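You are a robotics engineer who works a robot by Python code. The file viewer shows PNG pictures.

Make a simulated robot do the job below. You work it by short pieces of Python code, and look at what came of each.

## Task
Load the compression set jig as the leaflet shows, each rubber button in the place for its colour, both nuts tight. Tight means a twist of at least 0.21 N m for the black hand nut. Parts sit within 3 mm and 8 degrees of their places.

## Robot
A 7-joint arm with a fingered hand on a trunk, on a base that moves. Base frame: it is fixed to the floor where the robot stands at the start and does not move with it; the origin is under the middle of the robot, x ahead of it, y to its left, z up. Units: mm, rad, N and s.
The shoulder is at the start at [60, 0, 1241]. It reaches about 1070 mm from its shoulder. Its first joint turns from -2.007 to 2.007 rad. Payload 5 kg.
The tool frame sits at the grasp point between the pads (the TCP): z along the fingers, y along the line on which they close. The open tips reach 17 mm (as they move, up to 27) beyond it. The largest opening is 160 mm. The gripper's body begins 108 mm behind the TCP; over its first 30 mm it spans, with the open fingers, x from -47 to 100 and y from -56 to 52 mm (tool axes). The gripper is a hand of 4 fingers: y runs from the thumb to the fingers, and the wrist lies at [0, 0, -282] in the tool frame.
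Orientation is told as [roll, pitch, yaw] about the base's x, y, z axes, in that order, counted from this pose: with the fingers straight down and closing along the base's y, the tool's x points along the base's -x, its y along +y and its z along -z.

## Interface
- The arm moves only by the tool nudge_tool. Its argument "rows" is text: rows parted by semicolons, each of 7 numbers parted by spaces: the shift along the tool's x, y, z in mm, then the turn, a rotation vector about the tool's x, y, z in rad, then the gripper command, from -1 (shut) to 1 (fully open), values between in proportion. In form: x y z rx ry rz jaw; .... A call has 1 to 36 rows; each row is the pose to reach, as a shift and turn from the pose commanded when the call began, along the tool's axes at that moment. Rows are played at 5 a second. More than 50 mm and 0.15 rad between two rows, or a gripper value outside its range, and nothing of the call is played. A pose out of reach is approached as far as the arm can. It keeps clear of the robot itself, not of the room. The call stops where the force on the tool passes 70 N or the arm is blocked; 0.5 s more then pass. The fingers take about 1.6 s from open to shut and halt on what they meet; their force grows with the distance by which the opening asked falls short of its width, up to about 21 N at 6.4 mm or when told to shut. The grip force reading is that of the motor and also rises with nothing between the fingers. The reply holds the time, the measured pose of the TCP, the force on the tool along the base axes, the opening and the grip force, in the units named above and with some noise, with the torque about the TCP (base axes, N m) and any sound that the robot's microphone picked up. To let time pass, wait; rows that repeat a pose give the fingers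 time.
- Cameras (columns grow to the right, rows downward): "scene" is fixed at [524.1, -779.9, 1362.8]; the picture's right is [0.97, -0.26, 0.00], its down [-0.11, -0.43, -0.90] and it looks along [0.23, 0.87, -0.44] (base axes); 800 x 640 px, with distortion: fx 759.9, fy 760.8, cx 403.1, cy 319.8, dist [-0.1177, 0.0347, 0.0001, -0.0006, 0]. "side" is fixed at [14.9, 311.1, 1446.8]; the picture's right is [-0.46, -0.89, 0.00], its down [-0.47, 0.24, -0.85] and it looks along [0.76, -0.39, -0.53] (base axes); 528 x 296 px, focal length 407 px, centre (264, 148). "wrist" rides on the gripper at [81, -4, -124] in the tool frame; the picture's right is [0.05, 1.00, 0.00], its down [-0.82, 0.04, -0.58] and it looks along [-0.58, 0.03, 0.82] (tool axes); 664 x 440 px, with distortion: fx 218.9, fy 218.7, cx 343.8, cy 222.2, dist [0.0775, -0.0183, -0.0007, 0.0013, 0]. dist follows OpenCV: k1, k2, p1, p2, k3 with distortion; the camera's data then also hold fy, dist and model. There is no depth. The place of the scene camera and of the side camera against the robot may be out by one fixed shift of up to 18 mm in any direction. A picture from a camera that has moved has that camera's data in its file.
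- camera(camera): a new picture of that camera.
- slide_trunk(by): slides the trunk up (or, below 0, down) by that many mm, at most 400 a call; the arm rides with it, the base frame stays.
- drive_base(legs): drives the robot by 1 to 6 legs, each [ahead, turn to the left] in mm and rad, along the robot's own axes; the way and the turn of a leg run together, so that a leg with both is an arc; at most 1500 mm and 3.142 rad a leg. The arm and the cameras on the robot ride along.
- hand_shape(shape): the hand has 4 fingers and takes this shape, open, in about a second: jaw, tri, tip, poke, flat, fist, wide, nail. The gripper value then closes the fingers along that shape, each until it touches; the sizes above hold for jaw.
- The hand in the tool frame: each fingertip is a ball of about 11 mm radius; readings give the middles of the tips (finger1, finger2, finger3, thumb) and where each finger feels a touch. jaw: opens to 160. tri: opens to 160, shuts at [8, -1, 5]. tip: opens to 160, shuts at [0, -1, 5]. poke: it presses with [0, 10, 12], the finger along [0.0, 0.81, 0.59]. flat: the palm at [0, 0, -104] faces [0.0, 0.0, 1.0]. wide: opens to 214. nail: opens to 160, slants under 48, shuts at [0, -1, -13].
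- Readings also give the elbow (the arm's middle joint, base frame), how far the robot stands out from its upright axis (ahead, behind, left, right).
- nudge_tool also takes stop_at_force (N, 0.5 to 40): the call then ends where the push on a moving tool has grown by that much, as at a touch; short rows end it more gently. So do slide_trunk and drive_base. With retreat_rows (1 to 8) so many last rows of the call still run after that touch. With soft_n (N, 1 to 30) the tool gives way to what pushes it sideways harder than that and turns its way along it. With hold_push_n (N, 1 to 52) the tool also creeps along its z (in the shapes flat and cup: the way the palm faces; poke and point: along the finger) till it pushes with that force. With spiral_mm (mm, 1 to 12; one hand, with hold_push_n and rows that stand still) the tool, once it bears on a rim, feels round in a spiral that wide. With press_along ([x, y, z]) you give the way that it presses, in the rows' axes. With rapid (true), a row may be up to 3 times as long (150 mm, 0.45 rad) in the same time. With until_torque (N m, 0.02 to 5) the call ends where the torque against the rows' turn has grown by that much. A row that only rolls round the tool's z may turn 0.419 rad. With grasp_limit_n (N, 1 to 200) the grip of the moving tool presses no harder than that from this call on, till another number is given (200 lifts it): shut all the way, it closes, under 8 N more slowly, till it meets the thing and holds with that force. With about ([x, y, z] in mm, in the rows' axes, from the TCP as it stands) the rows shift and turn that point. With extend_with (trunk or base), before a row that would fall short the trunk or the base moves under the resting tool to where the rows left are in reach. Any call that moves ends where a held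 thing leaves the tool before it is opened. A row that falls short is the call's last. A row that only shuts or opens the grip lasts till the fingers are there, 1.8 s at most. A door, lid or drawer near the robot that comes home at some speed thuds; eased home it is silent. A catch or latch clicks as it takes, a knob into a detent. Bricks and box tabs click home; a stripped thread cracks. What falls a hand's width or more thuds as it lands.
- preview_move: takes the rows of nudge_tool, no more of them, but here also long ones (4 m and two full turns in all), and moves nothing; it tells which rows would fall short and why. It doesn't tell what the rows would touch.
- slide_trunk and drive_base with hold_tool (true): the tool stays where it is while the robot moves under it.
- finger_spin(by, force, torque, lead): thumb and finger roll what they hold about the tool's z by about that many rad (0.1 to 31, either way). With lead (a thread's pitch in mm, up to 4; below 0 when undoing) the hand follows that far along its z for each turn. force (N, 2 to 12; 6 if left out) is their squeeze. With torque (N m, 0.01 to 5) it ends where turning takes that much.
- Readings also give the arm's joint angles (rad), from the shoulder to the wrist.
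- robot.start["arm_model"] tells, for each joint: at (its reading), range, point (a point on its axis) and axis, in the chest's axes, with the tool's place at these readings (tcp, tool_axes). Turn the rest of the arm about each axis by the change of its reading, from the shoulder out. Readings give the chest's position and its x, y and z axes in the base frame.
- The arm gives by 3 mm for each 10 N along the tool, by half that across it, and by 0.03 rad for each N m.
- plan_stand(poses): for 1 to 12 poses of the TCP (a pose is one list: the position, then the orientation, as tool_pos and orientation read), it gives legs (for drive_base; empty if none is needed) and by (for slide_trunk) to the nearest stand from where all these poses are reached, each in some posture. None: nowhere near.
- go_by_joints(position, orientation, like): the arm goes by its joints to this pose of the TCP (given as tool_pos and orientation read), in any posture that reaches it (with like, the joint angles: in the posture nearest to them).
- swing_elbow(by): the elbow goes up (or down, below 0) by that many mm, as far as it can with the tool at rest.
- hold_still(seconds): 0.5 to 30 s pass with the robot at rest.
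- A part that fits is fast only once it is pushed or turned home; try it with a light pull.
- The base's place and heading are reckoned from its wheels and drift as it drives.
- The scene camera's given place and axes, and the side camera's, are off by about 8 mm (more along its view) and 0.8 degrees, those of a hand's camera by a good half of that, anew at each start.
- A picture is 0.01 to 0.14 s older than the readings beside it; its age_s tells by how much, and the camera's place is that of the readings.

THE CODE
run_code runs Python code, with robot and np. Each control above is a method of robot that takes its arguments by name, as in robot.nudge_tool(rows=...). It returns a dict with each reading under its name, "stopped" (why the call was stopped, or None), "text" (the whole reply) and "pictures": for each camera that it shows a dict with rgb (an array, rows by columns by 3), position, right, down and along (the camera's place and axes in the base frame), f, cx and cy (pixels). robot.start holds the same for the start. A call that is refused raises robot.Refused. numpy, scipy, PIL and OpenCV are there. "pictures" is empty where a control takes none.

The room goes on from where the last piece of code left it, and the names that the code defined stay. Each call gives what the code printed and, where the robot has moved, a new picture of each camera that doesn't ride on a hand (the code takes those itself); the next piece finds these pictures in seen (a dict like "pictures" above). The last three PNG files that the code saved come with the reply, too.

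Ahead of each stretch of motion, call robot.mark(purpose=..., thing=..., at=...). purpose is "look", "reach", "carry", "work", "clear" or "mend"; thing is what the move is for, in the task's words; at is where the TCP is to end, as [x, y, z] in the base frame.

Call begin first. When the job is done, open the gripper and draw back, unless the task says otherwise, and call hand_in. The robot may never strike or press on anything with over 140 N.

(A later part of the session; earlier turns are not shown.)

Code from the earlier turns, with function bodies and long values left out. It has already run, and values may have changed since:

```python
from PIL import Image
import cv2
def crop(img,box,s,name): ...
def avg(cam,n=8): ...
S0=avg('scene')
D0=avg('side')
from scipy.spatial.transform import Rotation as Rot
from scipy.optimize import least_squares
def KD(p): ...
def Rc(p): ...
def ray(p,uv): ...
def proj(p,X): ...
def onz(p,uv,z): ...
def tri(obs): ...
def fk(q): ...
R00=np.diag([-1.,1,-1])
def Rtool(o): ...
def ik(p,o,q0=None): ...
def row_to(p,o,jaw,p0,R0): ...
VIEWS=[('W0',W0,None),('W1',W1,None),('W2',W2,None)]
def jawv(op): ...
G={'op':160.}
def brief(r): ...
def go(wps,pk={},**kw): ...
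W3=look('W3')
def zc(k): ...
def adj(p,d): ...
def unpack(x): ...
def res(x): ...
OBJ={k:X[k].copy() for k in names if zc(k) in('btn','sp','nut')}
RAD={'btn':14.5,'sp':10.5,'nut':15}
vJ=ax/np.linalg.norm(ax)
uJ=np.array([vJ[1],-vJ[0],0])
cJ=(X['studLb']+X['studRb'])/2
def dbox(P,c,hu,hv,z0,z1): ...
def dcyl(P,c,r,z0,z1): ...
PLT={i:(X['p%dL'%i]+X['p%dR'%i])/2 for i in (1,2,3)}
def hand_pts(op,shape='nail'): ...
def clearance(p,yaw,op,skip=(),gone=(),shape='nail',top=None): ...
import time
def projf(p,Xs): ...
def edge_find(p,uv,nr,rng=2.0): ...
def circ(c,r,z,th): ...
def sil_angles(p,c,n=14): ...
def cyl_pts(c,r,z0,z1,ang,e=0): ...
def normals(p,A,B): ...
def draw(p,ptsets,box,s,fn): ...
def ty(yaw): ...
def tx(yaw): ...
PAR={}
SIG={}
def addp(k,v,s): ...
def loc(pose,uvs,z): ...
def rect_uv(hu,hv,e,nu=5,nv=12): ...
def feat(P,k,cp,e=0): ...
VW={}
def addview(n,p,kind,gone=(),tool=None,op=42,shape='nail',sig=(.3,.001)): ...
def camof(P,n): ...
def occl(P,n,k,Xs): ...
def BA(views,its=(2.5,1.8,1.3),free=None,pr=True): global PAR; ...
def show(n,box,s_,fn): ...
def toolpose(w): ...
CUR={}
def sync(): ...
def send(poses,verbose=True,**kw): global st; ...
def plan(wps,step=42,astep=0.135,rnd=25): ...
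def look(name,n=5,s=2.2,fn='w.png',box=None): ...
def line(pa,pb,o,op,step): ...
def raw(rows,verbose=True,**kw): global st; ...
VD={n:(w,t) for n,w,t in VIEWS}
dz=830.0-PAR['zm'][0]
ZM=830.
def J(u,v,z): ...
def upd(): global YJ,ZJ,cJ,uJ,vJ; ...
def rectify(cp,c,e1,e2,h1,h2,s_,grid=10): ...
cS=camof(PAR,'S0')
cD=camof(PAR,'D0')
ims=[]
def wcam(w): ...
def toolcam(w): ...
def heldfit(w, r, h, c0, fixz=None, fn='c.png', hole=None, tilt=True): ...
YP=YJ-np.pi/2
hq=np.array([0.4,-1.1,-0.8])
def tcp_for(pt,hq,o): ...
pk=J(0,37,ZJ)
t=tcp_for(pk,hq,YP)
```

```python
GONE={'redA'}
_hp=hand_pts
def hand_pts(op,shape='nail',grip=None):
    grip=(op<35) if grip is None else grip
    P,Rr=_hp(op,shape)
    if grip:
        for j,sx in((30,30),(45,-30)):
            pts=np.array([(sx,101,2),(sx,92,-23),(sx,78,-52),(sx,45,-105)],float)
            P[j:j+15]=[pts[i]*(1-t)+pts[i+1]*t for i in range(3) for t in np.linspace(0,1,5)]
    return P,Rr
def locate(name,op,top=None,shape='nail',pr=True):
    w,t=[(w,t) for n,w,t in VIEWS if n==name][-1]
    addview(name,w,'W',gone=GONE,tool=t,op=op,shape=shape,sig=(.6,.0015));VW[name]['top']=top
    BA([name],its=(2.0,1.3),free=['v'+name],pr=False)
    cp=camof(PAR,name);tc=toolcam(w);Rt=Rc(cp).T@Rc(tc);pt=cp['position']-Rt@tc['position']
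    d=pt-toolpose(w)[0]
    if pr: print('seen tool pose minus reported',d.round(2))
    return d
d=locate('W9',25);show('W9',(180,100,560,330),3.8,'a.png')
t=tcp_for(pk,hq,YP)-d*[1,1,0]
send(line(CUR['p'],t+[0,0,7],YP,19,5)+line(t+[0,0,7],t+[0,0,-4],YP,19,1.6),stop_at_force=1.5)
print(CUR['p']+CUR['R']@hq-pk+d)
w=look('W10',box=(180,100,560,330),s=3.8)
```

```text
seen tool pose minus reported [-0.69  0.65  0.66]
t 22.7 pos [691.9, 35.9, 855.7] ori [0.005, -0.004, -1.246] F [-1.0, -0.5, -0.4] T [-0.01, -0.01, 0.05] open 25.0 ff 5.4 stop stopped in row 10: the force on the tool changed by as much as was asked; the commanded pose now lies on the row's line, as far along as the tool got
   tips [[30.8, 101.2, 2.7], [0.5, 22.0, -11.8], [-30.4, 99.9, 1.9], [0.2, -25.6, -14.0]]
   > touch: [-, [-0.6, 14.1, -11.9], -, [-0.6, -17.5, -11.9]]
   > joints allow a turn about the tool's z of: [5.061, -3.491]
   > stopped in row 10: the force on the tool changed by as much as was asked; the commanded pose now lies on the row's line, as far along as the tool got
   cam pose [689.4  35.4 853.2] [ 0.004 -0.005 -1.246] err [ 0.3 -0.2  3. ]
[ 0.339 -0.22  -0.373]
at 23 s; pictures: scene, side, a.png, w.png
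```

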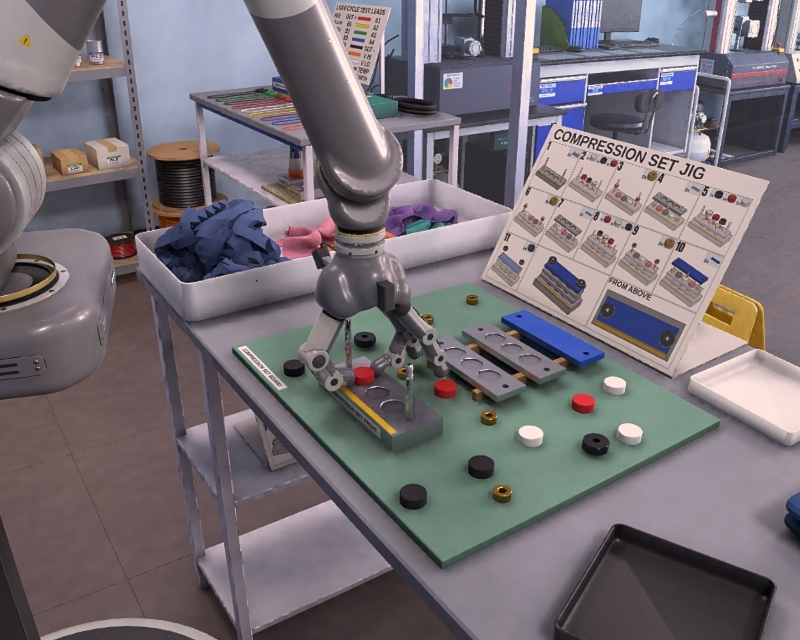

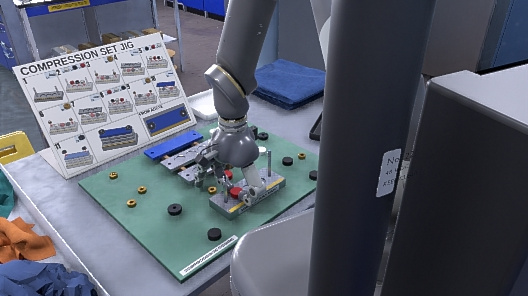

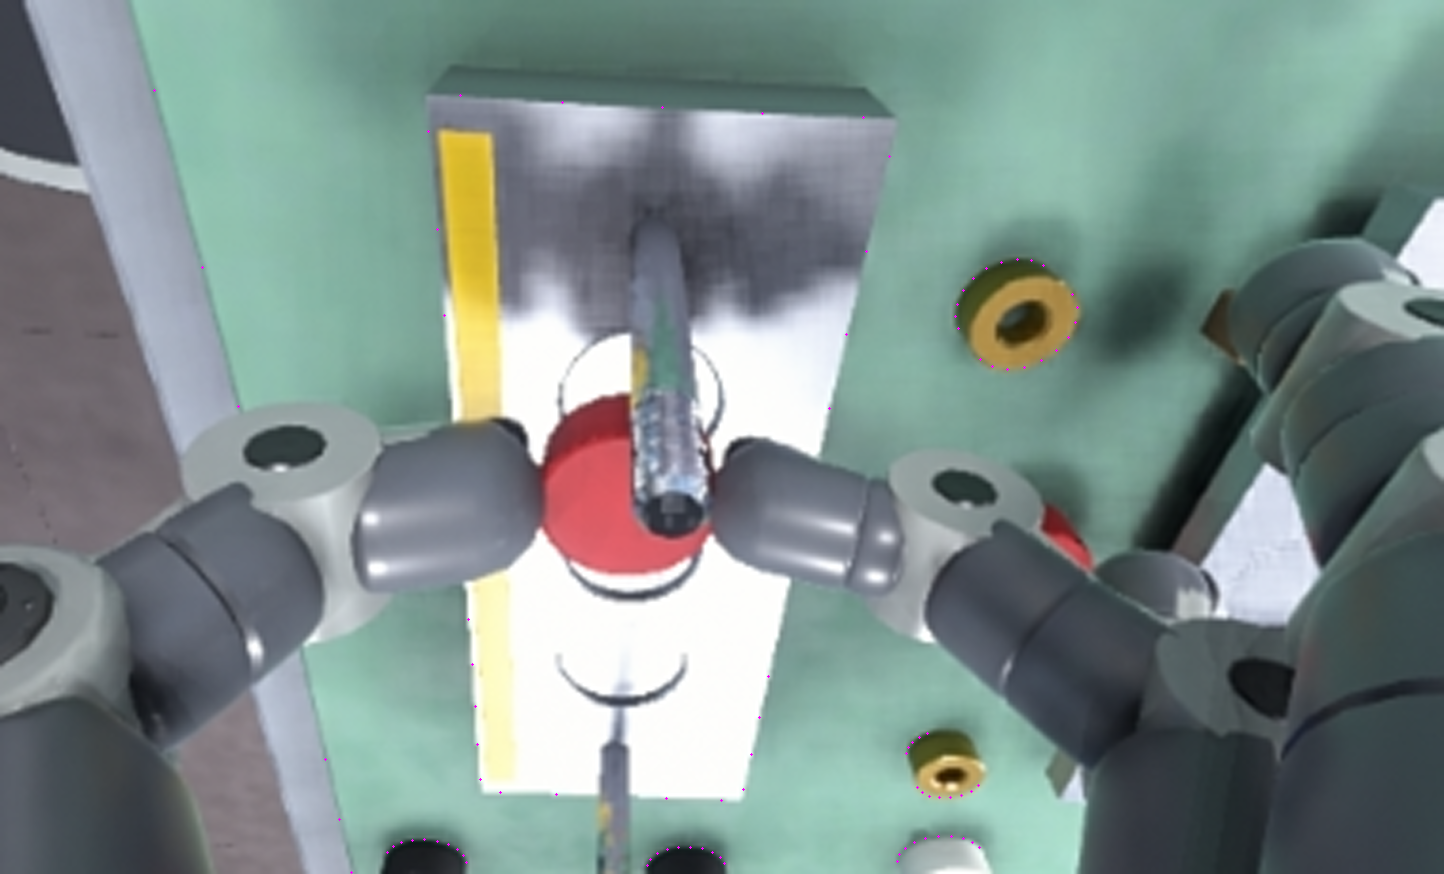

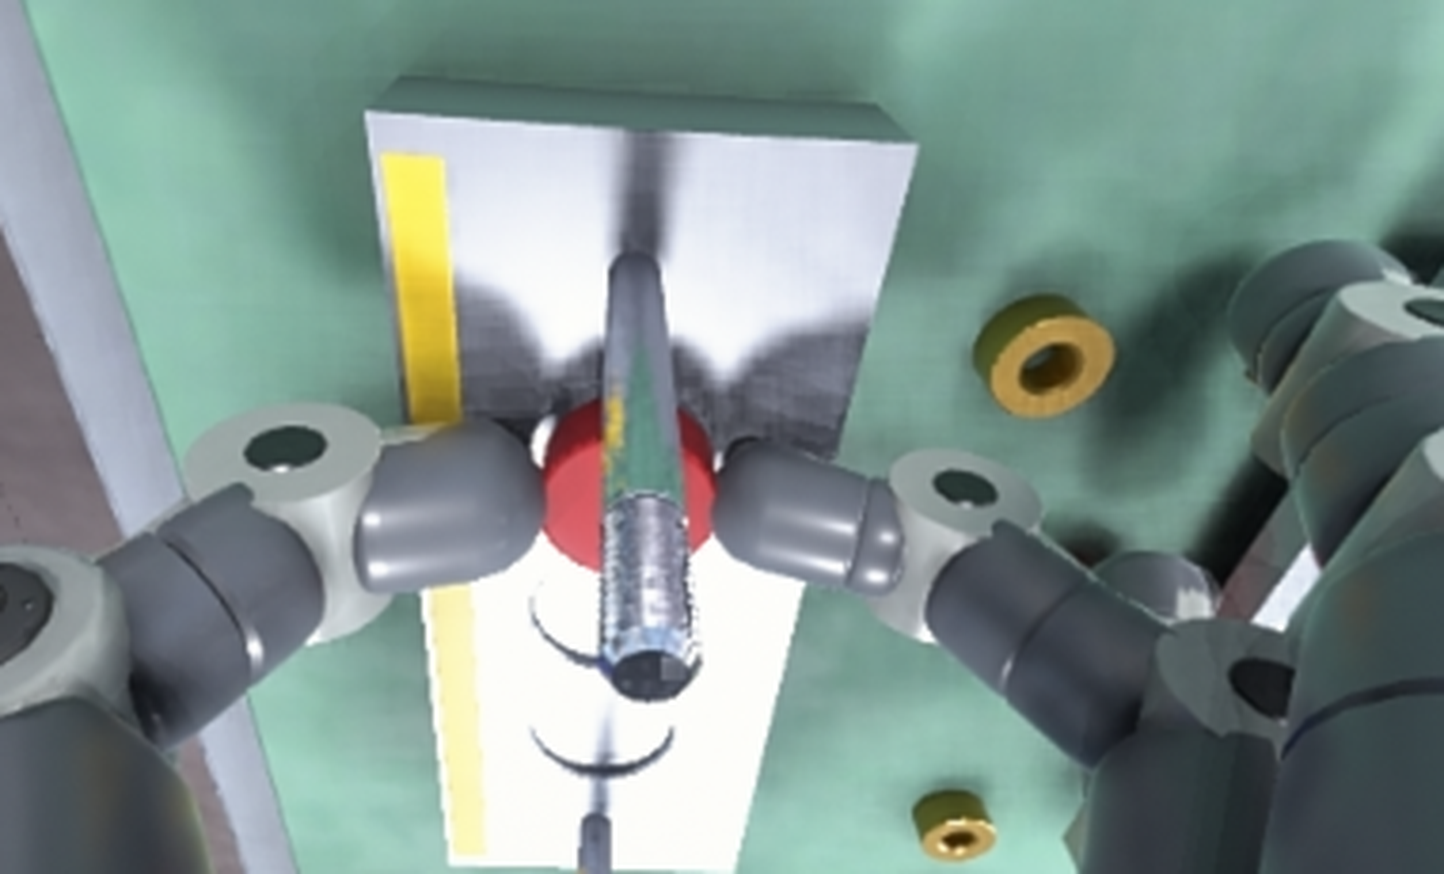

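```python
robot.mark(purpose='clear',thing='red rubber button',at=[690,20,960])
p=CUR['p'].copy();o=CUR['o'].copy()
rows=[(p,o,34),(p+[0,0,5],o,34),(p+[0,0,18],o,34)]
sv=CUR['p'].copy();CUR['p']=p+[0,0,18];G['op']=34
rows+=plan([(p+[0,0,105],YP,34),([690,-30,965],YP,34)],rnd=35);CUR['p']=sv
send(rows)
w=look('W11',box=(180,20,560,330),s=3.5)
robot.mark(purpose='reach',thing='black rubber button',at=[694,-181,847])
st=robot.hand_shape(shape='tip');brief(st);G['op']=160;sync()
```

```text
t 25.3 pos [693.5, -27.4, 964.9] ori [0.0, 0.002, -1.244] F [0.3, 0.2, 0.4] T [-0.01, -0.01, 0.01] open 34.0 ff 0.2 stop None
   tips [[30.2, 124.5, -15.2], [0.6, 26.5, -12.3], [-29.5, 123.7, -15.1], [-0.3, -29.9, -13.6]]
   > joints allow a turn about the tool's z of: [5.76, -2.967]
   cam pose [692.4 -26.7 963.4] [ 0.     0.003 -1.247] err [ 2.4  3.3 -1.6]
t 26.2 pos [692.7, -28.0, 965.5] ori [-0.002, 0.0, -1.244] F [0.6, 0.2, 0.5] T [-0.01, -0.01, 0.02] open 158.8 ff 0.0 stop None
   tips [[30.2, 124.5, -15.2], [-0.2, 87.4, 7.4], [-29.5, 123.7, -15.1], [0.7, -90.3, 5.4]]
at 26 s; pictures: scene, side, w.png
```

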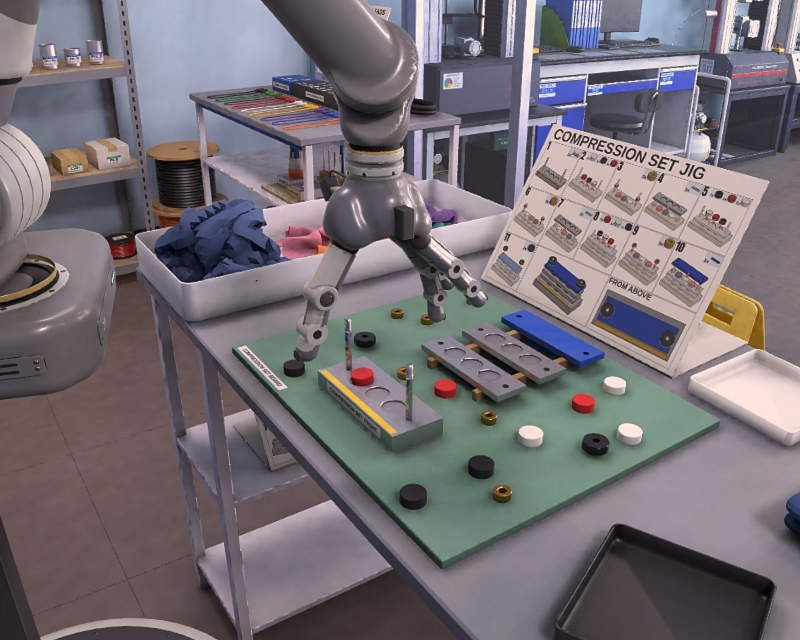

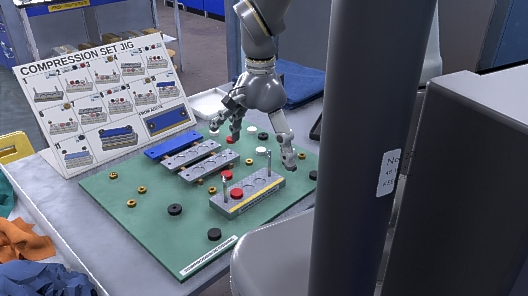

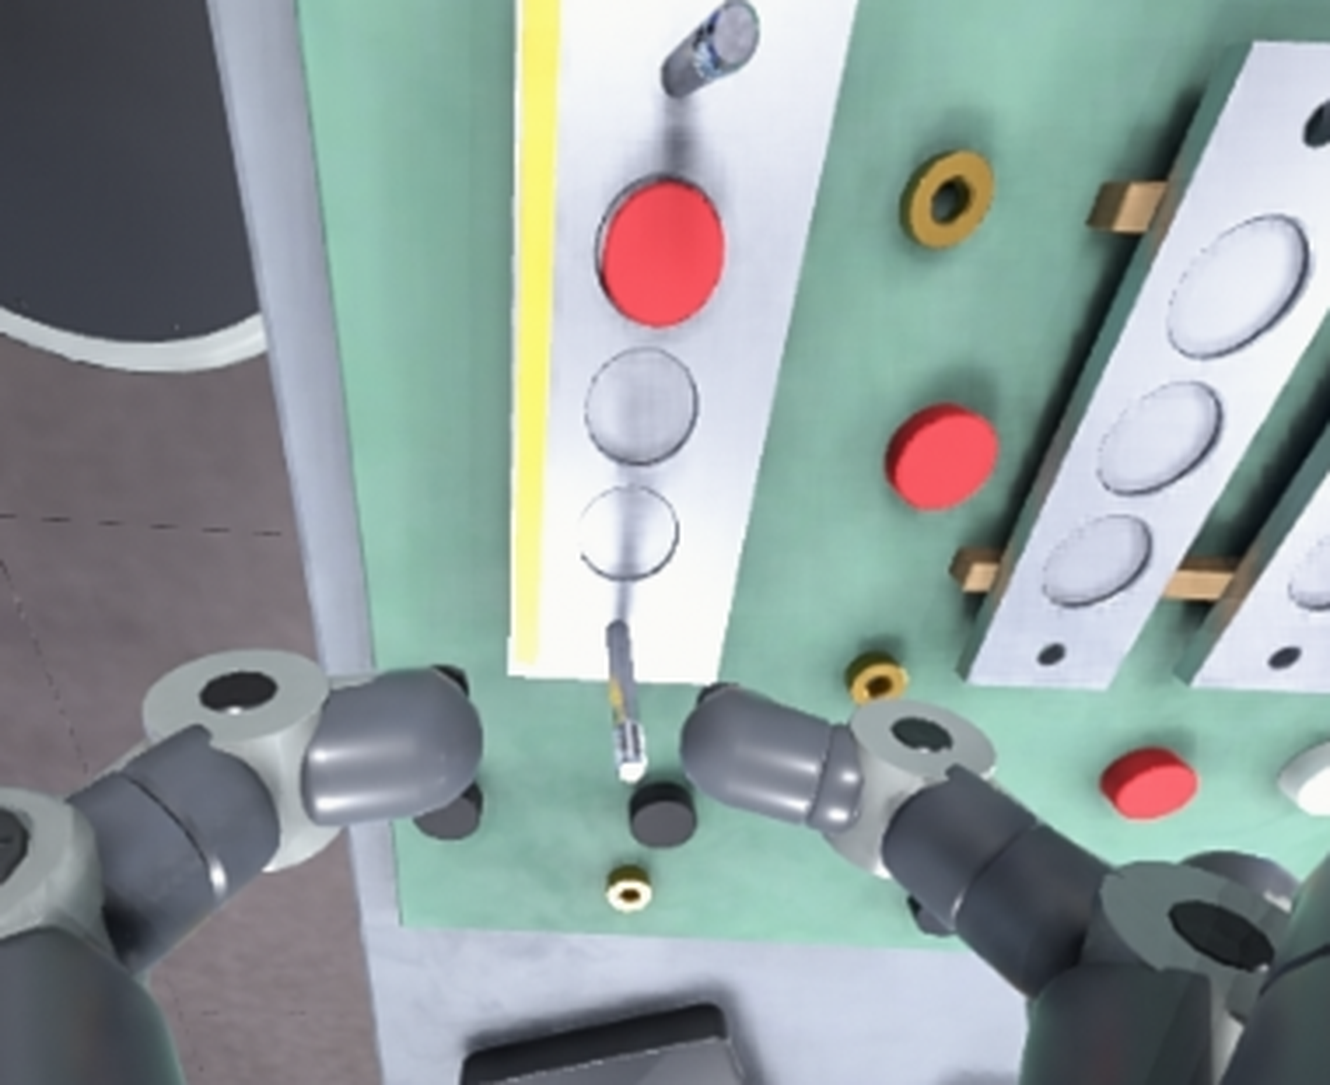

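```python
def fitcyl(cps,c0,r,h,hvis=None,fixxy=False,ang_n=14):
    # upright cylinder: c0 = middle of top face; fits x,y,z from silhouettes in several cameras
    q=np.array(c0,float)
    for rng in(2.5,1.6,1.2):
        M=[]
        for cp in cps:
            a=np.arctan2(q[1]-cp['position'][1],q[0]-cp['position'][0]);th=a+np.r_[np.linspace(-1.6,1.6,16),np.pi+np.linspace(-1.1,1.1,8)]
            uv,nr=normals(cp,circ(q,r,q[2],th),circ(q,r,q[2],th+0.01));off,ok=edge_find(cp,uv,nr,rng);M.append((cp,th,uv+off[:,None]*nr,nr,ok))
        so=least_squares(lambda q:np.concatenate([((projf(cp,circ(q,r,q[2],th))-tg)*nr).sum(1)[ok] for cp,th,tg,nr,ok in M]),q,loss='soft_l1',f_scale=0.25);q=so.x
    return q
def toJ(p): d=np.array(p)-cJ;return np.array([d@uJ,d@vJ,d[2]])
def fixed(cam,n=5): return adj(avg(cam,n),PAR['S' if cam=='scene' else 'D'])
q=fitcyl([fixed('scene'),wcam(VIEWS[-1][1])],J(0,37,ZJ+10),14.1,12);print('red in jig frame',toJ(q))
def cmdpose():
    rng=np.random.default_rng(1);A=[];B=[]
    for i in range(14):
        d=rng.uniform(-1,1,3)*[500,500,300]*(1 if i%2==0 else 0.01)
        r=robot.preview_move(rows='%.3f %.3f %.3f 0 0 0 %.4f'%(*d,jawv(G['op'])))
        k=[k for k in r if k.startswith('fingertips at')][0];A+=list(np.array(st['fingertips'])+d);B+=r[k]
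    A=np.array(A);B=np.array(B);Rr=Rot.align_vectors(B-B.mean(0),A-A.mean(0))[0].as_matrix();p=B.mean(0)-Rr@A.mean(0)
    return p,Rr,np.std(B-A@Rr.T-p)
t0=time.time();p,Rr,e=cmdpose();print(p,Rot.from_matrix(Rr@R00.T).as_euler('xyz'),e,time.time()-t0);print(CUR['p'],CUR['o'],st['tool_pos'])
```

```text
red in jig frame [ 0.845 37.883  9.345]
[691.768 -29.308 966.658] [-0.003  0.003 -1.247] 0.445309138491903 2.4850754737854004
[691.726 -27.383 962.979] [-0.     0.001 -1.247] [692.7, -28.0, 965.5]
at 26 s; pictures: scene, side
```

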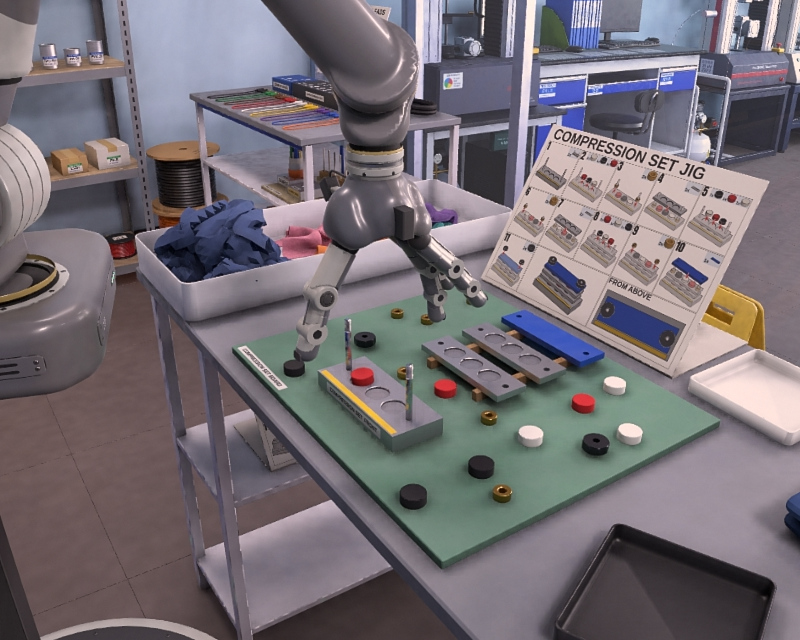

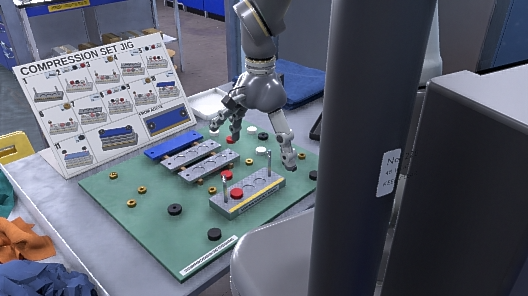

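```python
STACK={'top':ZJ+10}
def clearance(p,o,op,skip=(),gone=(),shape='tip',top=None,grips=(False,True),full=False):
    o=[0,0,o] if np.isscalar(o) else o
    PP=[hand_pts(op,shape,g) for g in grips];P=np.concatenate([a for a,b in PP]);Rr=np.concatenate([b for a,b in PP])-1
    P=P@Rtool(o).T+p;D={};gone=set(gone)|GONE
    for k,c in OBJ.items():
        if k in skip or k in gone: continue
        D[k]=dcyl(P,c,RAD[zc(k)],ZM,c[2])
    if 'jig' not in skip:
        D['jig']=dbox(P,cJ,36,90,ZM,ZJ);D['stack']=dbox(P,cJ,24,83,ZM,top or STACK['top'])
    for s_ in(1,-1):
        if 'stud' not in skip: D['stud%d'%s_]=dcyl(P,cJ+s_*70*vJ,4,ZM,928)
        D['rail%d'%s_]=dbox(P,np.r_[PAR['p2'][:2],0]+s_*47*vJ,115,6,ZM,843)
    for i in PLT:
        if 'p%d'%i not in gone and 'p%d'%i not in skip: D['p%d'%i]=dbox(P,np.r_[PAR['p%d'%i][:2],0],24,83,ZM,853)
    a=np.array([982,379,823.]);n=-uJ*257+np.array([0,0,148.]);n/=np.linalg.norm(n)
    D['leaf']=(P-a)@n
    D['tray']=np.where(P[:,2]<920,400-(P-cJ)@vJ,200)
    D={k:(v-Rr).min() for k,v in D.items()};k=min(D,key=D.get);return D if full else (D[k],k)
def table(keys,gone=(),top=None):
    ys=np.arange(-4.4,1.21,0.15)
    for k in keys:
        c=OBJ[k];op=2*RAD[zc(k)]+10
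        print('%7s'%k,''.join('%4d'%min(clearance(np.r_[c[:2],ZM+17],y,op,skip=(k,),gone=gone,top=top)[0],99) for y in ys))
    print('       ',''.join('%4.1f'%abs(y) for y in ys))
table([k for k in OBJ if k not in GONE])
print({k:toJ(c)[:2].round(0).tolist() for k,c in OBJ.items()})
```

```text
blackA   25  20  16  14  14  16  20  21   6  -8 -21 -26 -26 -21 -21 -26 -26 -21 -14  -7  -8   0   7  -4  -8   1  16  28  22  16  10   5   1   0   2   0   1   7
   nutA    0   9  -5 -14 -21 -21 -12 -16 -21 -21  -8  -5 -15 -18  -7  -5 -17 -16  -6   0  -3   5  -5  -5  -3   3  -5  -5   3  18  25  30  37  35  31  28  24  23
    sp1    1 -10 -10  -5   0 -10 -10  -3  -1  -2   0  -1  -2   3  -1   3   4   7   7  10  15   9   8  15  28  35  31  27  23  19  15  11   8   5   2   1   2   3
    sp2   -1   5  -7 -10  -4 -13 -19 -11  -5 -15 -19 -19 -10 -17 -19 -19  -9  -4  -3   0  -5  -5   6  -1  -5  -4   8  24  23  19  16  12   8   5   3   2   3   4
    sp3   -5   5  -1  -5  -5  -4  -3 -11 -14 -14 -11 -12 -14 -14 -10  -2 -11 -18 -23 -25 -25 -22 -25 -25 -23 -19 -12  -3   7  20  31  42  42  43  45  49  36  21
    sp4  -20 -21 -23 -26 -26 -21 -24 -26 -25 -21 -10  -9 -13 -19 -19 -19 -15 -19 -19 -19 -12  -8  -6  -9  -5  -8   0   4  -2 -10 -10  -1  -5 -10 -10   0   0 -10
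   redB  -26 -26 -25 -26 -26 -26 -21 -14  -7   1   2  -2  -6 -10 -11  -7  -9 -11 -13 -14 -16 -16 -16 -14 -13 -19 -14  -9 -11 -19 -13  -9  -3  -7 -16 -21 -25 -26
    sp5  -26 -19  -9 -12 -14 -11 -10  -8  -8   1   3   5   2   4   9   4   1  -2   5   4 -11 -15  -9  -8 -13 -14 -19 -19 -13 -16 -19 -19 -10  -1 -11 -21 -21 -26
 whiteA   -3  -1  -5  -6  -2  -3  -5   1  16  14  10   8   6   2   3  -6  -5   2   1  -7  -8  -8   4  -8  -8  -7 -12 -19 -19 -12 -14 -19 -19 -10  -9  -7 -14  -3
   redC   -8   3  -7  -8 -10 -10   1  -4 -10  -8   3   5   0   1   8  13  18  21  17  12  11  10   4  -9 -19 -19 -11 -11 -19 -19 -19 -12 -13 -19 -19 -19 -16 -14
 whiteB    6   9   6  -5  -8  -8   5  -6  -8  -6   1   1   1   3   6   7  -1  -8 -13 -15 -15 -13 -15 -15 -13  -9  -4  -6 -19 -19 -18  -7 -19 -19 -19 -19 -15 -19
 whiteC   -3  -1   1   5  10  14  19  24  22  19  18  18  20  23  18  13   8   3   0  -3  -5  -4  -2   0  -5  -8  -7   6  -7  -8  -6   3   3   0   2   2  -7  -5
   nutB   -3  -1   1   5  10  15  20  24  29  34  31  26  21  18  15  14   9   5   1  -1  -2  -2   0   2  -2  -8  -7   3  -4  -8  -6  -2   0  -3  -3   0   8   7
 blackB    4  -4  -8  -5   6   8   4   1  -1  -2  -1   0   3   7  11  15  11   4   5   0  -6  -3   6  -2  -6  -5   4   0  -5  -9 -21 -26 -21 -21 -21 -25 -21 -20
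 blackC   28  28  30  34  38  37  32  28  26  26  28  33  33  19   5  -4  -5   2  -3  -8  -5   4  -5  -8  -5 -12 -20 -21 -10 -16 -21 -21  -7   7  22  37  39  36
    sp6    0  12  17  13   9   5   1  -1  -3  -4  -4  -2   0   3   7  11  15  19  15   5   5   6  -7  -8  -4   4  -8  -8  -2  -5  -5  -5  -3  -5  -5  -2  -8  -8
         4.4 4.2 4.1 3.9 3.8 3.6 3.5 3.3 3.2 3.0 2.9 2.7 2.6 2.4 2.3 2.1 2.0 1.8 1.7 1.5 1.4 1.2 1.1 0.9 0.8 0.6 0.5 0.3 0.2 0.0 0.1 0.3 0.4 0.6 0.7 0.9 1.0 1.2
{'redA': [61.0, 219.0], 'blackA': [-45.0, 142.0], 'nutA': [76.0, 156.0], 'sp1': [169.0, 211.0], 'sp2': [196.0, 168.0], 'sp3': [300.0, 187.0], 'sp4': [75.0, 50.0], 'redB': [96.0, -14.0], 'sp5': [101.0, -98.0], 'whiteA': [116.0, -157.0], 'redC': [221.0, -141.0], 'whiteB': [289.0, -133.0], 'whiteC': [219.0, -221.0], 'nutB': [165.0, -215.0], 'blackB': [30.0, -171.0], 'blackC': [-62.0, -171.0], 'sp6': [20.0, -218.0]}
at 26 s; pictures: none, as the robot has not moved
```

```python
import functools
ys=np.arange(-4.4,1.21,0.05)
def order(seq,taken0):
    CL={}
    for k in OBJ:
        if k in taken0: continue
        for lay in (0,1,2,3):
            CL[k,lay]=[clearance(np.r_[OBJ[k][:2],ZM+17],y,2*RAD[zc(k)]+9,skip=(k,),top=ZJ+19.5*lay+10,full=True) for y in ys]
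    ARR={kk:{o:np.array([d[o] for d in v]) for o in v[0]} for kk,v in CL.items()}
    @functools.lru_cache(None)
    def best(i,taken):
        if i==len(seq): return 0,()
        c,lay=seq[i]
        if c in('p1','p2','p3'): return best(i+1,taken|{c})
        out=(1e9,())
        for k in OBJ:
            if k in taken or not k.startswith(c): continue
            cl=np.min([v for o,v in ARR[k,lay].items() if o not in taken],0)
            cost=np.abs(ys-YP)+0.5*np.clip(7-cl,0,None)+2*np.clip(4-cl,0,None);j=np.argmin(cost)
            b=best(i+1,taken|{k})
            if cost[j]+b[0]<out[0]: out=(cost[j]+b[0],((k,round(ys[j],2),round(cl[j],1)),)+b[1])
        return out
    return best(0,frozenset(taken0))
seq=[('black',0),('white',0),('sp',0),('sp',0),('p1',0),('white',1),('red',1),('black',1),('sp',1),('sp',1),('p2',1),('black',2),('white',2),('red',2),('sp',2),('sp',2),('p3',2),('nut',3),('nut',3)]
b=order(seq,GONE);print(b[0]);[print(x[0],float(x[1]),float(x[2])) for x in b[1]]
```

```text
5.959618695504368
blackB -1.1 6.6
whiteB -2.15 7.2
sp1 -1.25 9.4
sp4 -0.3 6.2
whiteC -0.7 8.4
redC -1.25 19.0
blackA -1.15 8.9
sp3 -0.2 7.9
sp5 -1.6 7.3
blackC -1.2 8.9
whiteA -1.25 31.1
redB -0.0 7.8
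sp2 -1.25 41.3
sp6 -1.25 13.8
nutA -1.25 51.1
nutB -1.25 94.2
at 26 s; pictures: none, as the robot has not moved
```

```python
def obj(k): return np.r_[PAR[k],ZM]
yw=-1.1;t=obj('blackB')+1.0*ty(yw)
go([([755,-125,963],yw,38),(t+[0,0,42],yw,38)],pk=dict(rnd=45))
w=look('W12',box=(180,100,560,330),s=3.8)
S=avg('scene',4);crop(S['rgb'],(400,360,620,520),6,'a.png')
```

```text
t 28.1 pos [783.3, -150.5, 872.0] ori [0.0, 0.004, -1.105] F [-0.6, 0.5, 0.9] T [0.0, 0.03, -0.02] open 59.9 ff 0.1 stop None
   tips [[30.2, 124.5, -15.2], [0.3, 33.4, 6.2], [-29.5, 123.7, -15.1], [0.1, -49.5, 4.2]]
   > joints allow a turn about the tool's z of: [5.585, -2.618]
   cam pose [ 784.7 -150.7  872.4] [ 0.002  0.002 -1.105] err [2.4 0.3 0.4]
at 29 s; pictures: scene, side, w.png, a.png
```

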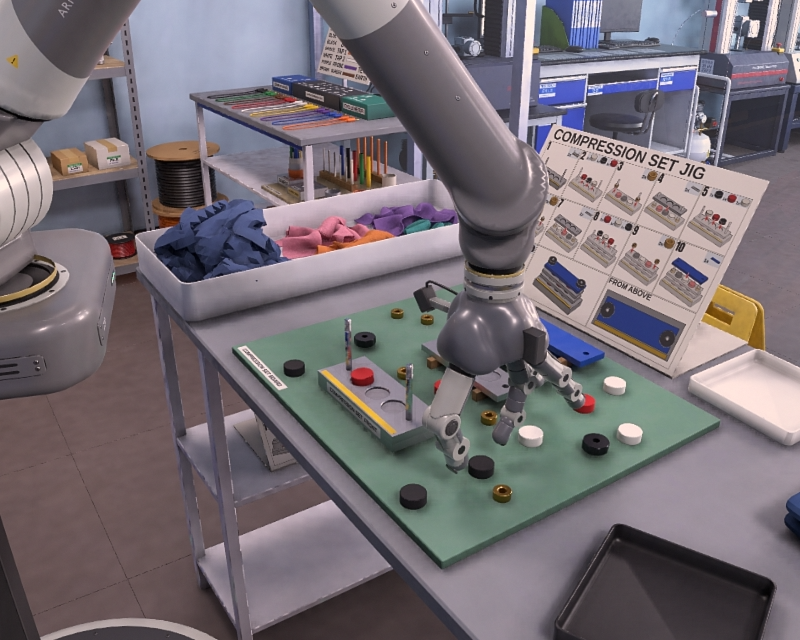

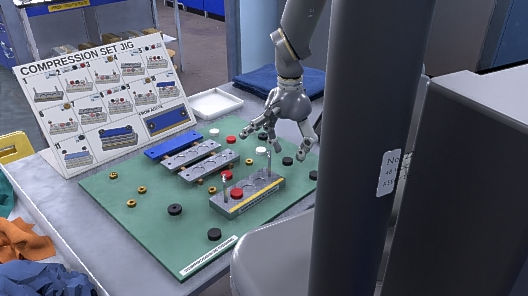

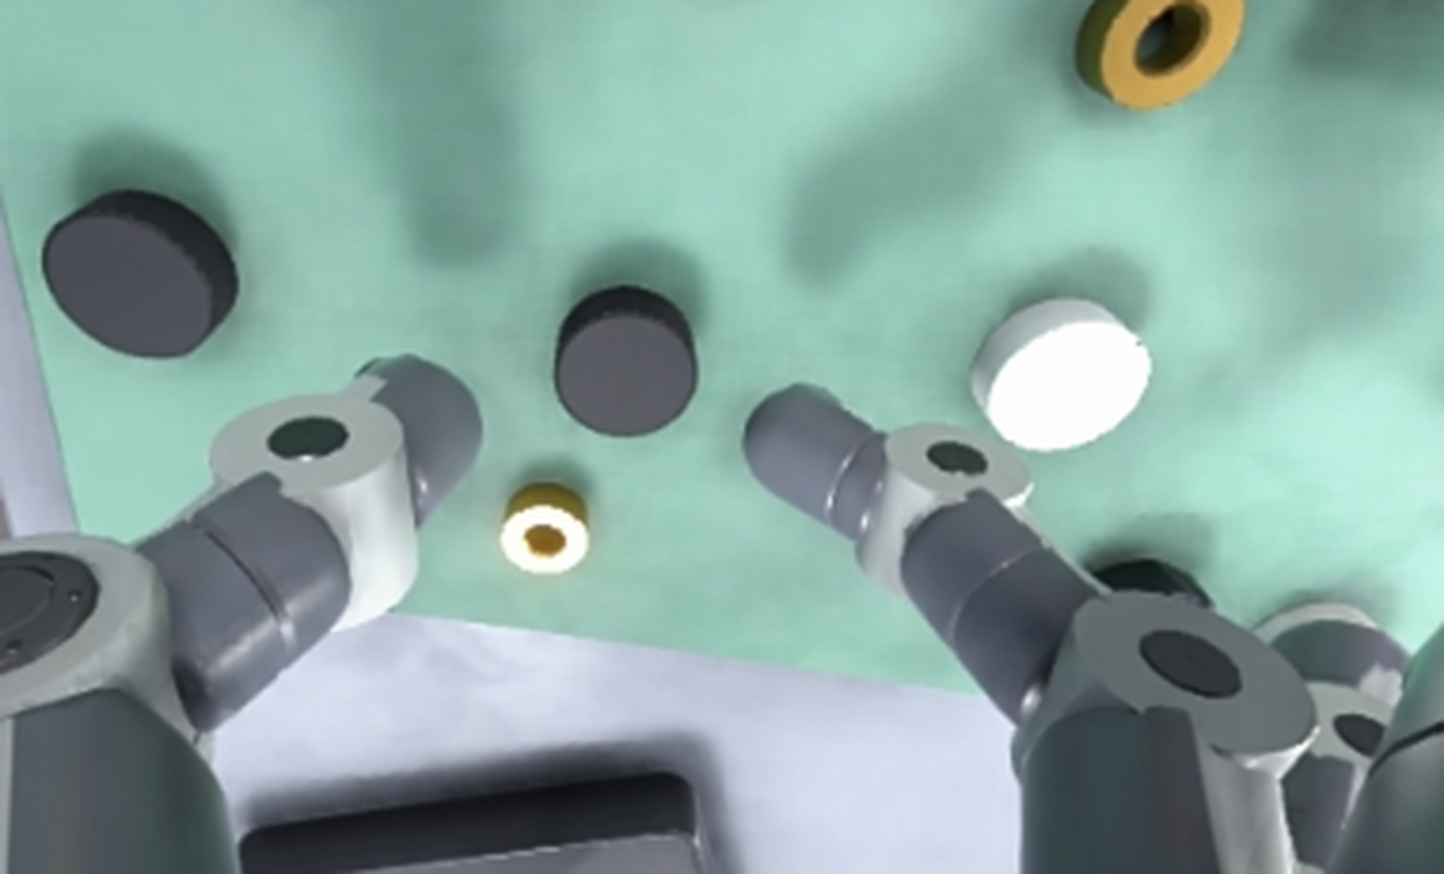

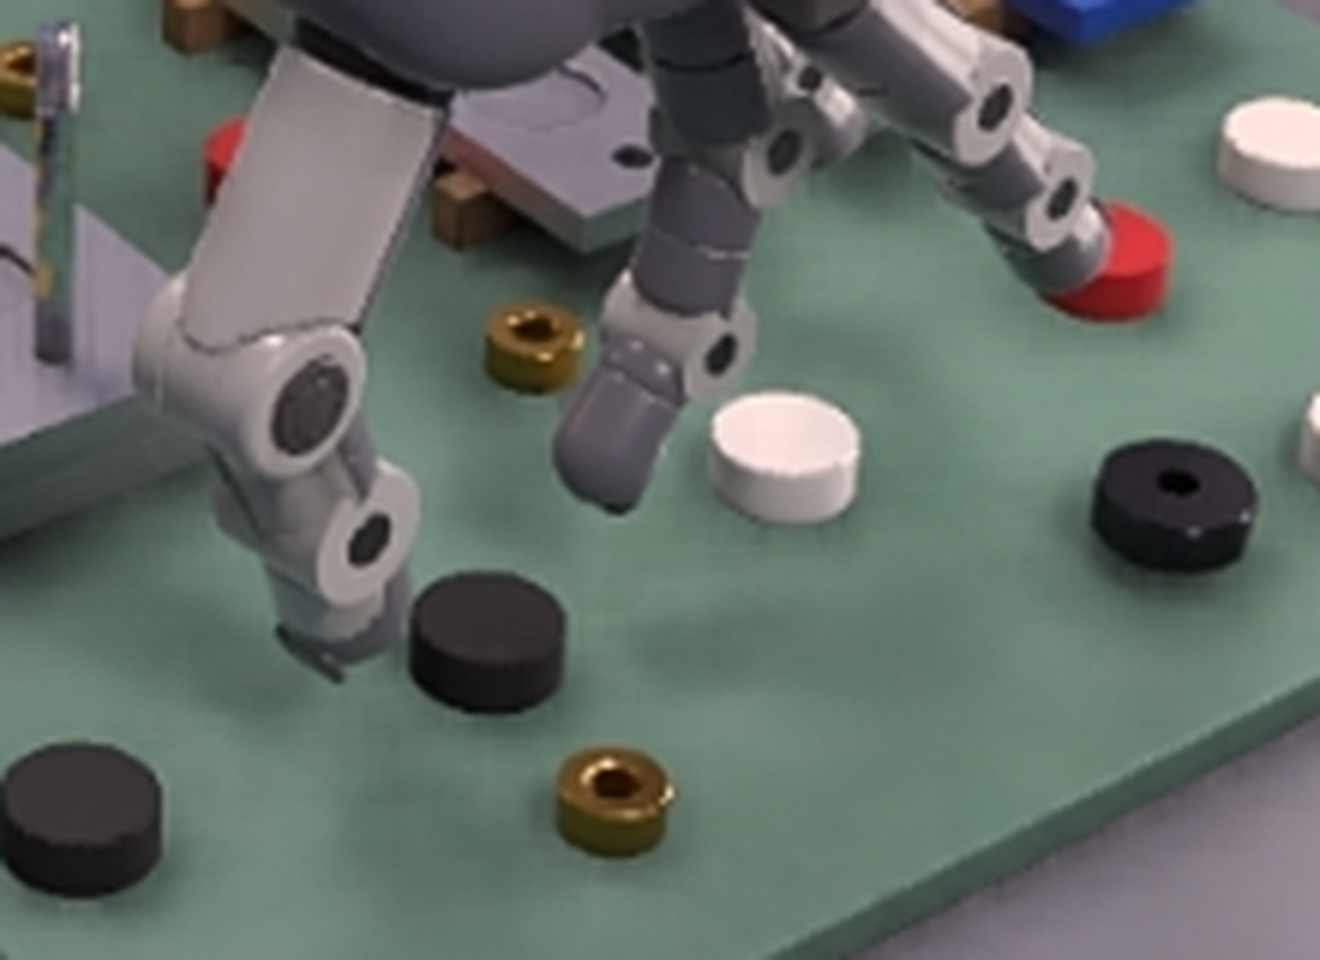

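```python
d=locate('W12',44,shape='tip')
t=obj('blackB')+1.0*ty(yw)-d*[1,1,0]
send(line(CUR['p'],t+[0,0,24],yw,38,5)+line(t+[0,0,24],t+[0,0,12],yw,38,2),stop_at_force=1.5)
w=look('W13',box=(240,150,460,290),s=6,fn='a.png')
print(CUR['p']-t)
```

```text
seen tool pose minus reported [-1.91 -0.34 -0.74]
t 30.8 pos [781.5, -152.2, 851.2] ori [0.002, 0.002, -1.096] F [0.3, 0.3, -0.2] T [-0.03, 0.04, 0.0] open 39.0 ff 0.1 stop stopped in row 9: the force on the tool changed by as much as was asked; the commanded pose now lies on the row's line, as far along as the tool got
   tips [[29.8, 124.4, -15.4], [0.0, 29.6, 5.8], [-30.1, 119.0, -9.7], [0.3, -31.4, 3.9]]
   > touch: [-, -, -, [-2.0, -34.1, 17.6]]
   > joints allow a turn about the tool's z of: [5.585, -2.618]
   > stopped in row 9: the force on the tool changed by as much as was asked; the commanded pose now lies on the row's line, as far along as the tool got
   cam pose [ 780.9 -152.9  848.7] [ 0.002  0.001 -1.097] err [-3.3 -2.2  6.7]
[-3.327 -2.237 18.656]
at 31 s; pictures: scene, side, a.png
```

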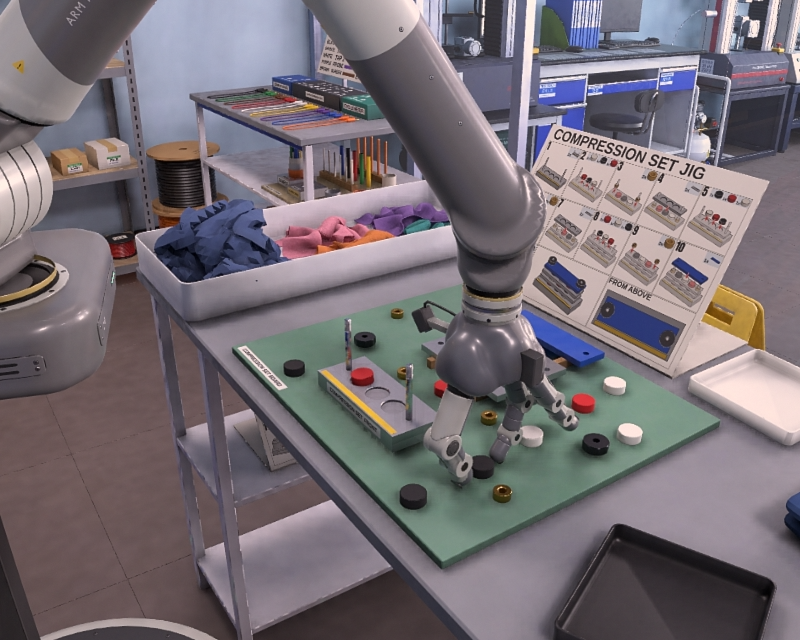

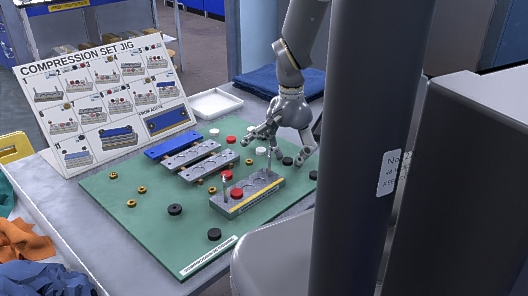

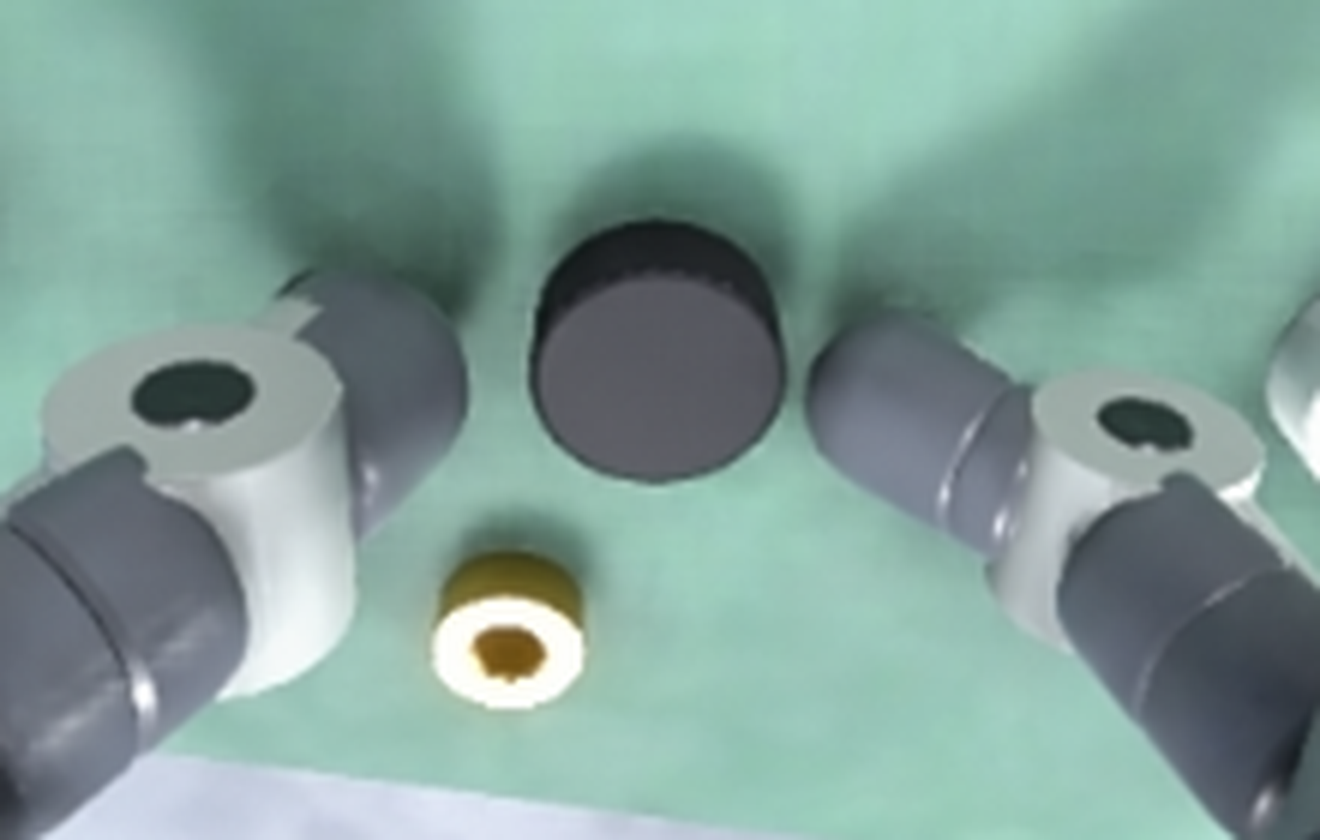

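```python
q,e,n=heldfit(w,14.1,12.2,[0,0.5,5.5],fn=None);print(q,e,n)
d=locate('W13',39,shape='tip')
if abs(q[0])<2:
    raw('0 %.2f 0 0 0 0 -1'%(0.5*(q[1]+1)),grasp_limit_n=5)
    w=look('W14',box=(240,150,460,290),s=6,fn='a.png');print(heldfit(w,14.1,12.2,[0,-0.5,5.5],fn=None))
```

```text
[2.148 1.953 6.077 0.015 0.048] 0.07819042656219231 45
seen tool pose minus reported [-0.27 -1.06  0.61]
at 31 s; pictures: none, as the robot has not moved
```

```python
q,e,n=heldfit(w,14.1,12.2,[0,0.5,5.6],fn=None,tilt=False,fixz=0.4);print(q,e,n)
s_='%.2f %.2f 0 0 0 0 '%(q[0],q[1]+1)
raw(s_+'%.4f;'%jawv(38)+s_+'-1',grasp_limit_n=5)
w=look('W14',box=(240,150,460,290),s=6,fn='a.png');print(heldfit(w,14.1,12.2,[0,-0.5,5.5],fn=None))
```

```text
[2.05  1.902 6.647 0.    0.001] 0.18836595965507485 45
t 32.5 pos [781.8, -149.4, 852.0] ori [-0.002, 0.0, -1.097] F [-1.2, -1.6, 3.2] T [-0.03, 0.08, -0.03] open 24.4 ff 5.1 stop None
   tips [[30.4, 112.0, -4.3], [-0.5, 21.9, 5.9], [-30.6, 109.9, -3.4], [0.2, -26.2, 4.7]]
   > touch: [-, [-0.6, 12.6, 6.7], -, [-0.9, -19.8, 13.0]]
   > joints allow a turn about the tool's z of: [5.411, -2.618]
   cam pose [ 781.2 -149.2  849.7] [-0.004  0.001 -1.097]
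(array([-1.349, -0.861,  6.399, -0.005,  0.053]), np.float64(0.07492710286693856), np.int64(46))
at 32 s; pictures: scene, side, a.png
```

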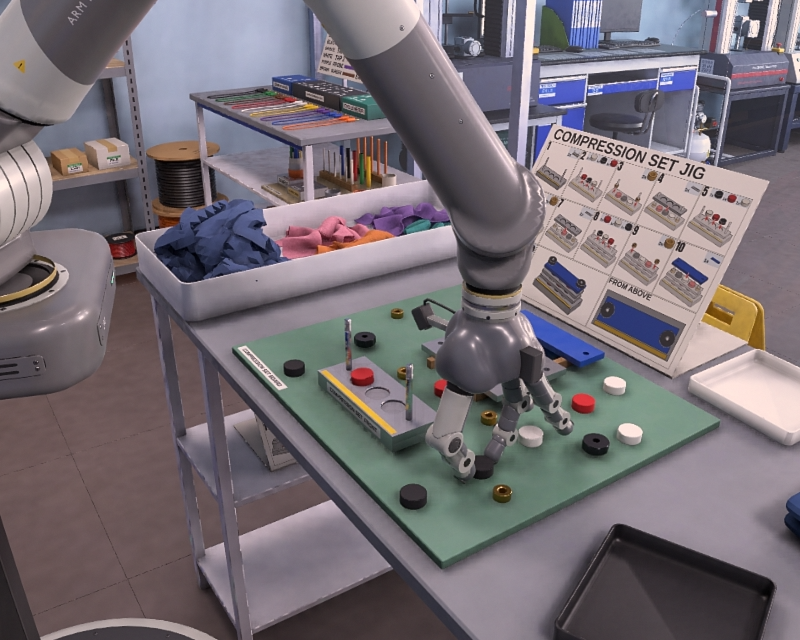

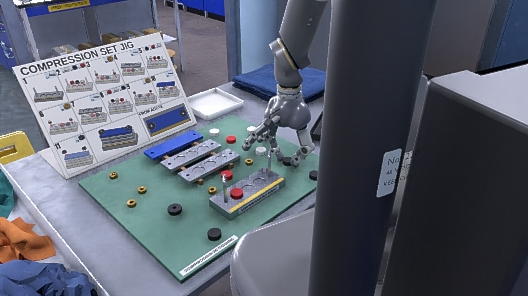

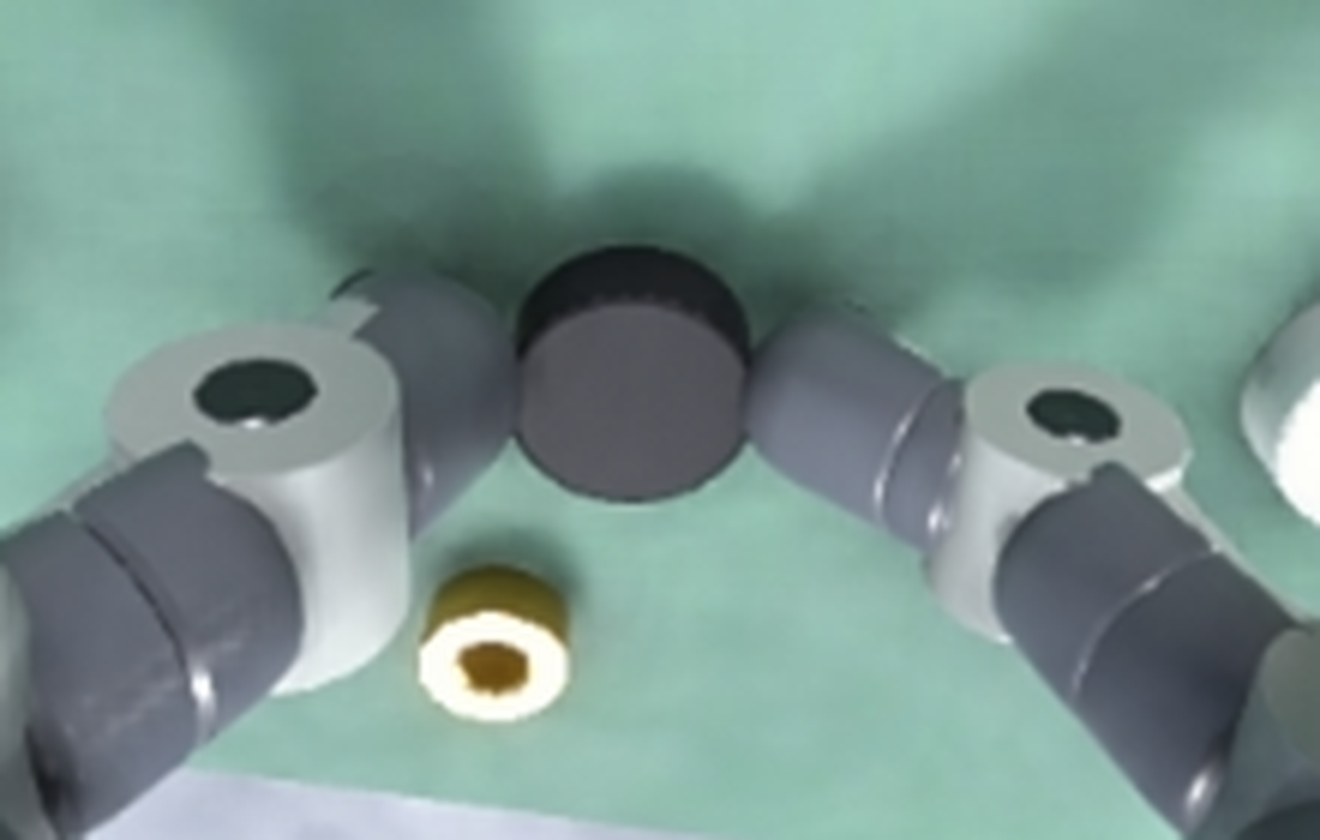

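```python
def chain(pre,wps,**pk):
    # rows 'pre' followed by a planned path that starts from the last of them
    sv=(CUR['p'],CUR['o'],G['op']);CUR['p'],CUR['o'],G['op']=np.array(pre[-1][0]),np.array(pre[-1][1]),pre[-1][2]
    out=pre+plan(wps,**pk);CUR['p'],CUR['o'],G['op']=sv;return out
def carry(dest,hq,yaw=None,zc_=962,hover=12,name=None):
    yaw=YP if yaw is None else yaw
    t=tcp_for(dest,hq,yaw);p=CUR['p'].copy();o=CUR['o'].copy()
    robot.mark(purpose='carry',thing=name,at=t.round(1).tolist())
    dirv=np.r_[(t-p)[:2],0];L=np.linalg.norm(dirv);dirv/=L
    pre=[(p+[0,0,6],o,0),(p+[0,0,18],o,0)]
    return send(chain(pre,[(np.r_[(p+dirv*min(25,L/4))[:2],zc_],o+(np.array([0,0,yaw])-o)*0.15,0),(np.r_[t[:2],zc_+2],yaw,0),(t+[0,0,hover],yaw,0)],rnd=22))
GONE.add('blackB')
hq=np.array([-1.2,-0.9,18.7]);pk=J(0,0,ZJ)
carry(pk,hq,name='black rubber button',hover=14)
w=look('W15',box=(180,100,560,330),s=3.8)
d=locate('W15',25,shape='tip');q,e,n=heldfit(w,14.1,12.2,[-1.2,-0.9,6.5]);print(q,e,n)
```

```text
t 35.2 pos [702.9, 1.1, 887.4] ori [-0.002, 0.004, -1.244] F [-0.4, -1.0, 0.8] T [0.04, 0.03, 0.02] open 24.4 ff 5.1 stop None
   tips [[30.1, 99.8, 2.8], [-0.5, 21.9, 5.9], [-29.7, 111.8, -2.7], [-0.4, -24.8, 3.7]]
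   > touch: [-, [-0.6, 12.8, 6.2], -, [-1.6, -14.6, 7.3]]
   > joints allow a turn about the tool's z of: [5.236, -3.142]
   cam pose [701.1   0.3 885.7] [-0.001  0.002 -1.244] err [ 1.6 -2.3 -2.1]
seen tool pose minus reported [0.18 0.27 0.34]
[-1.89  -0.633  7.214  0.     0.058] 0.11092686652508824 46
at 35 s; pictures: scene, side, w.png, c.png
```

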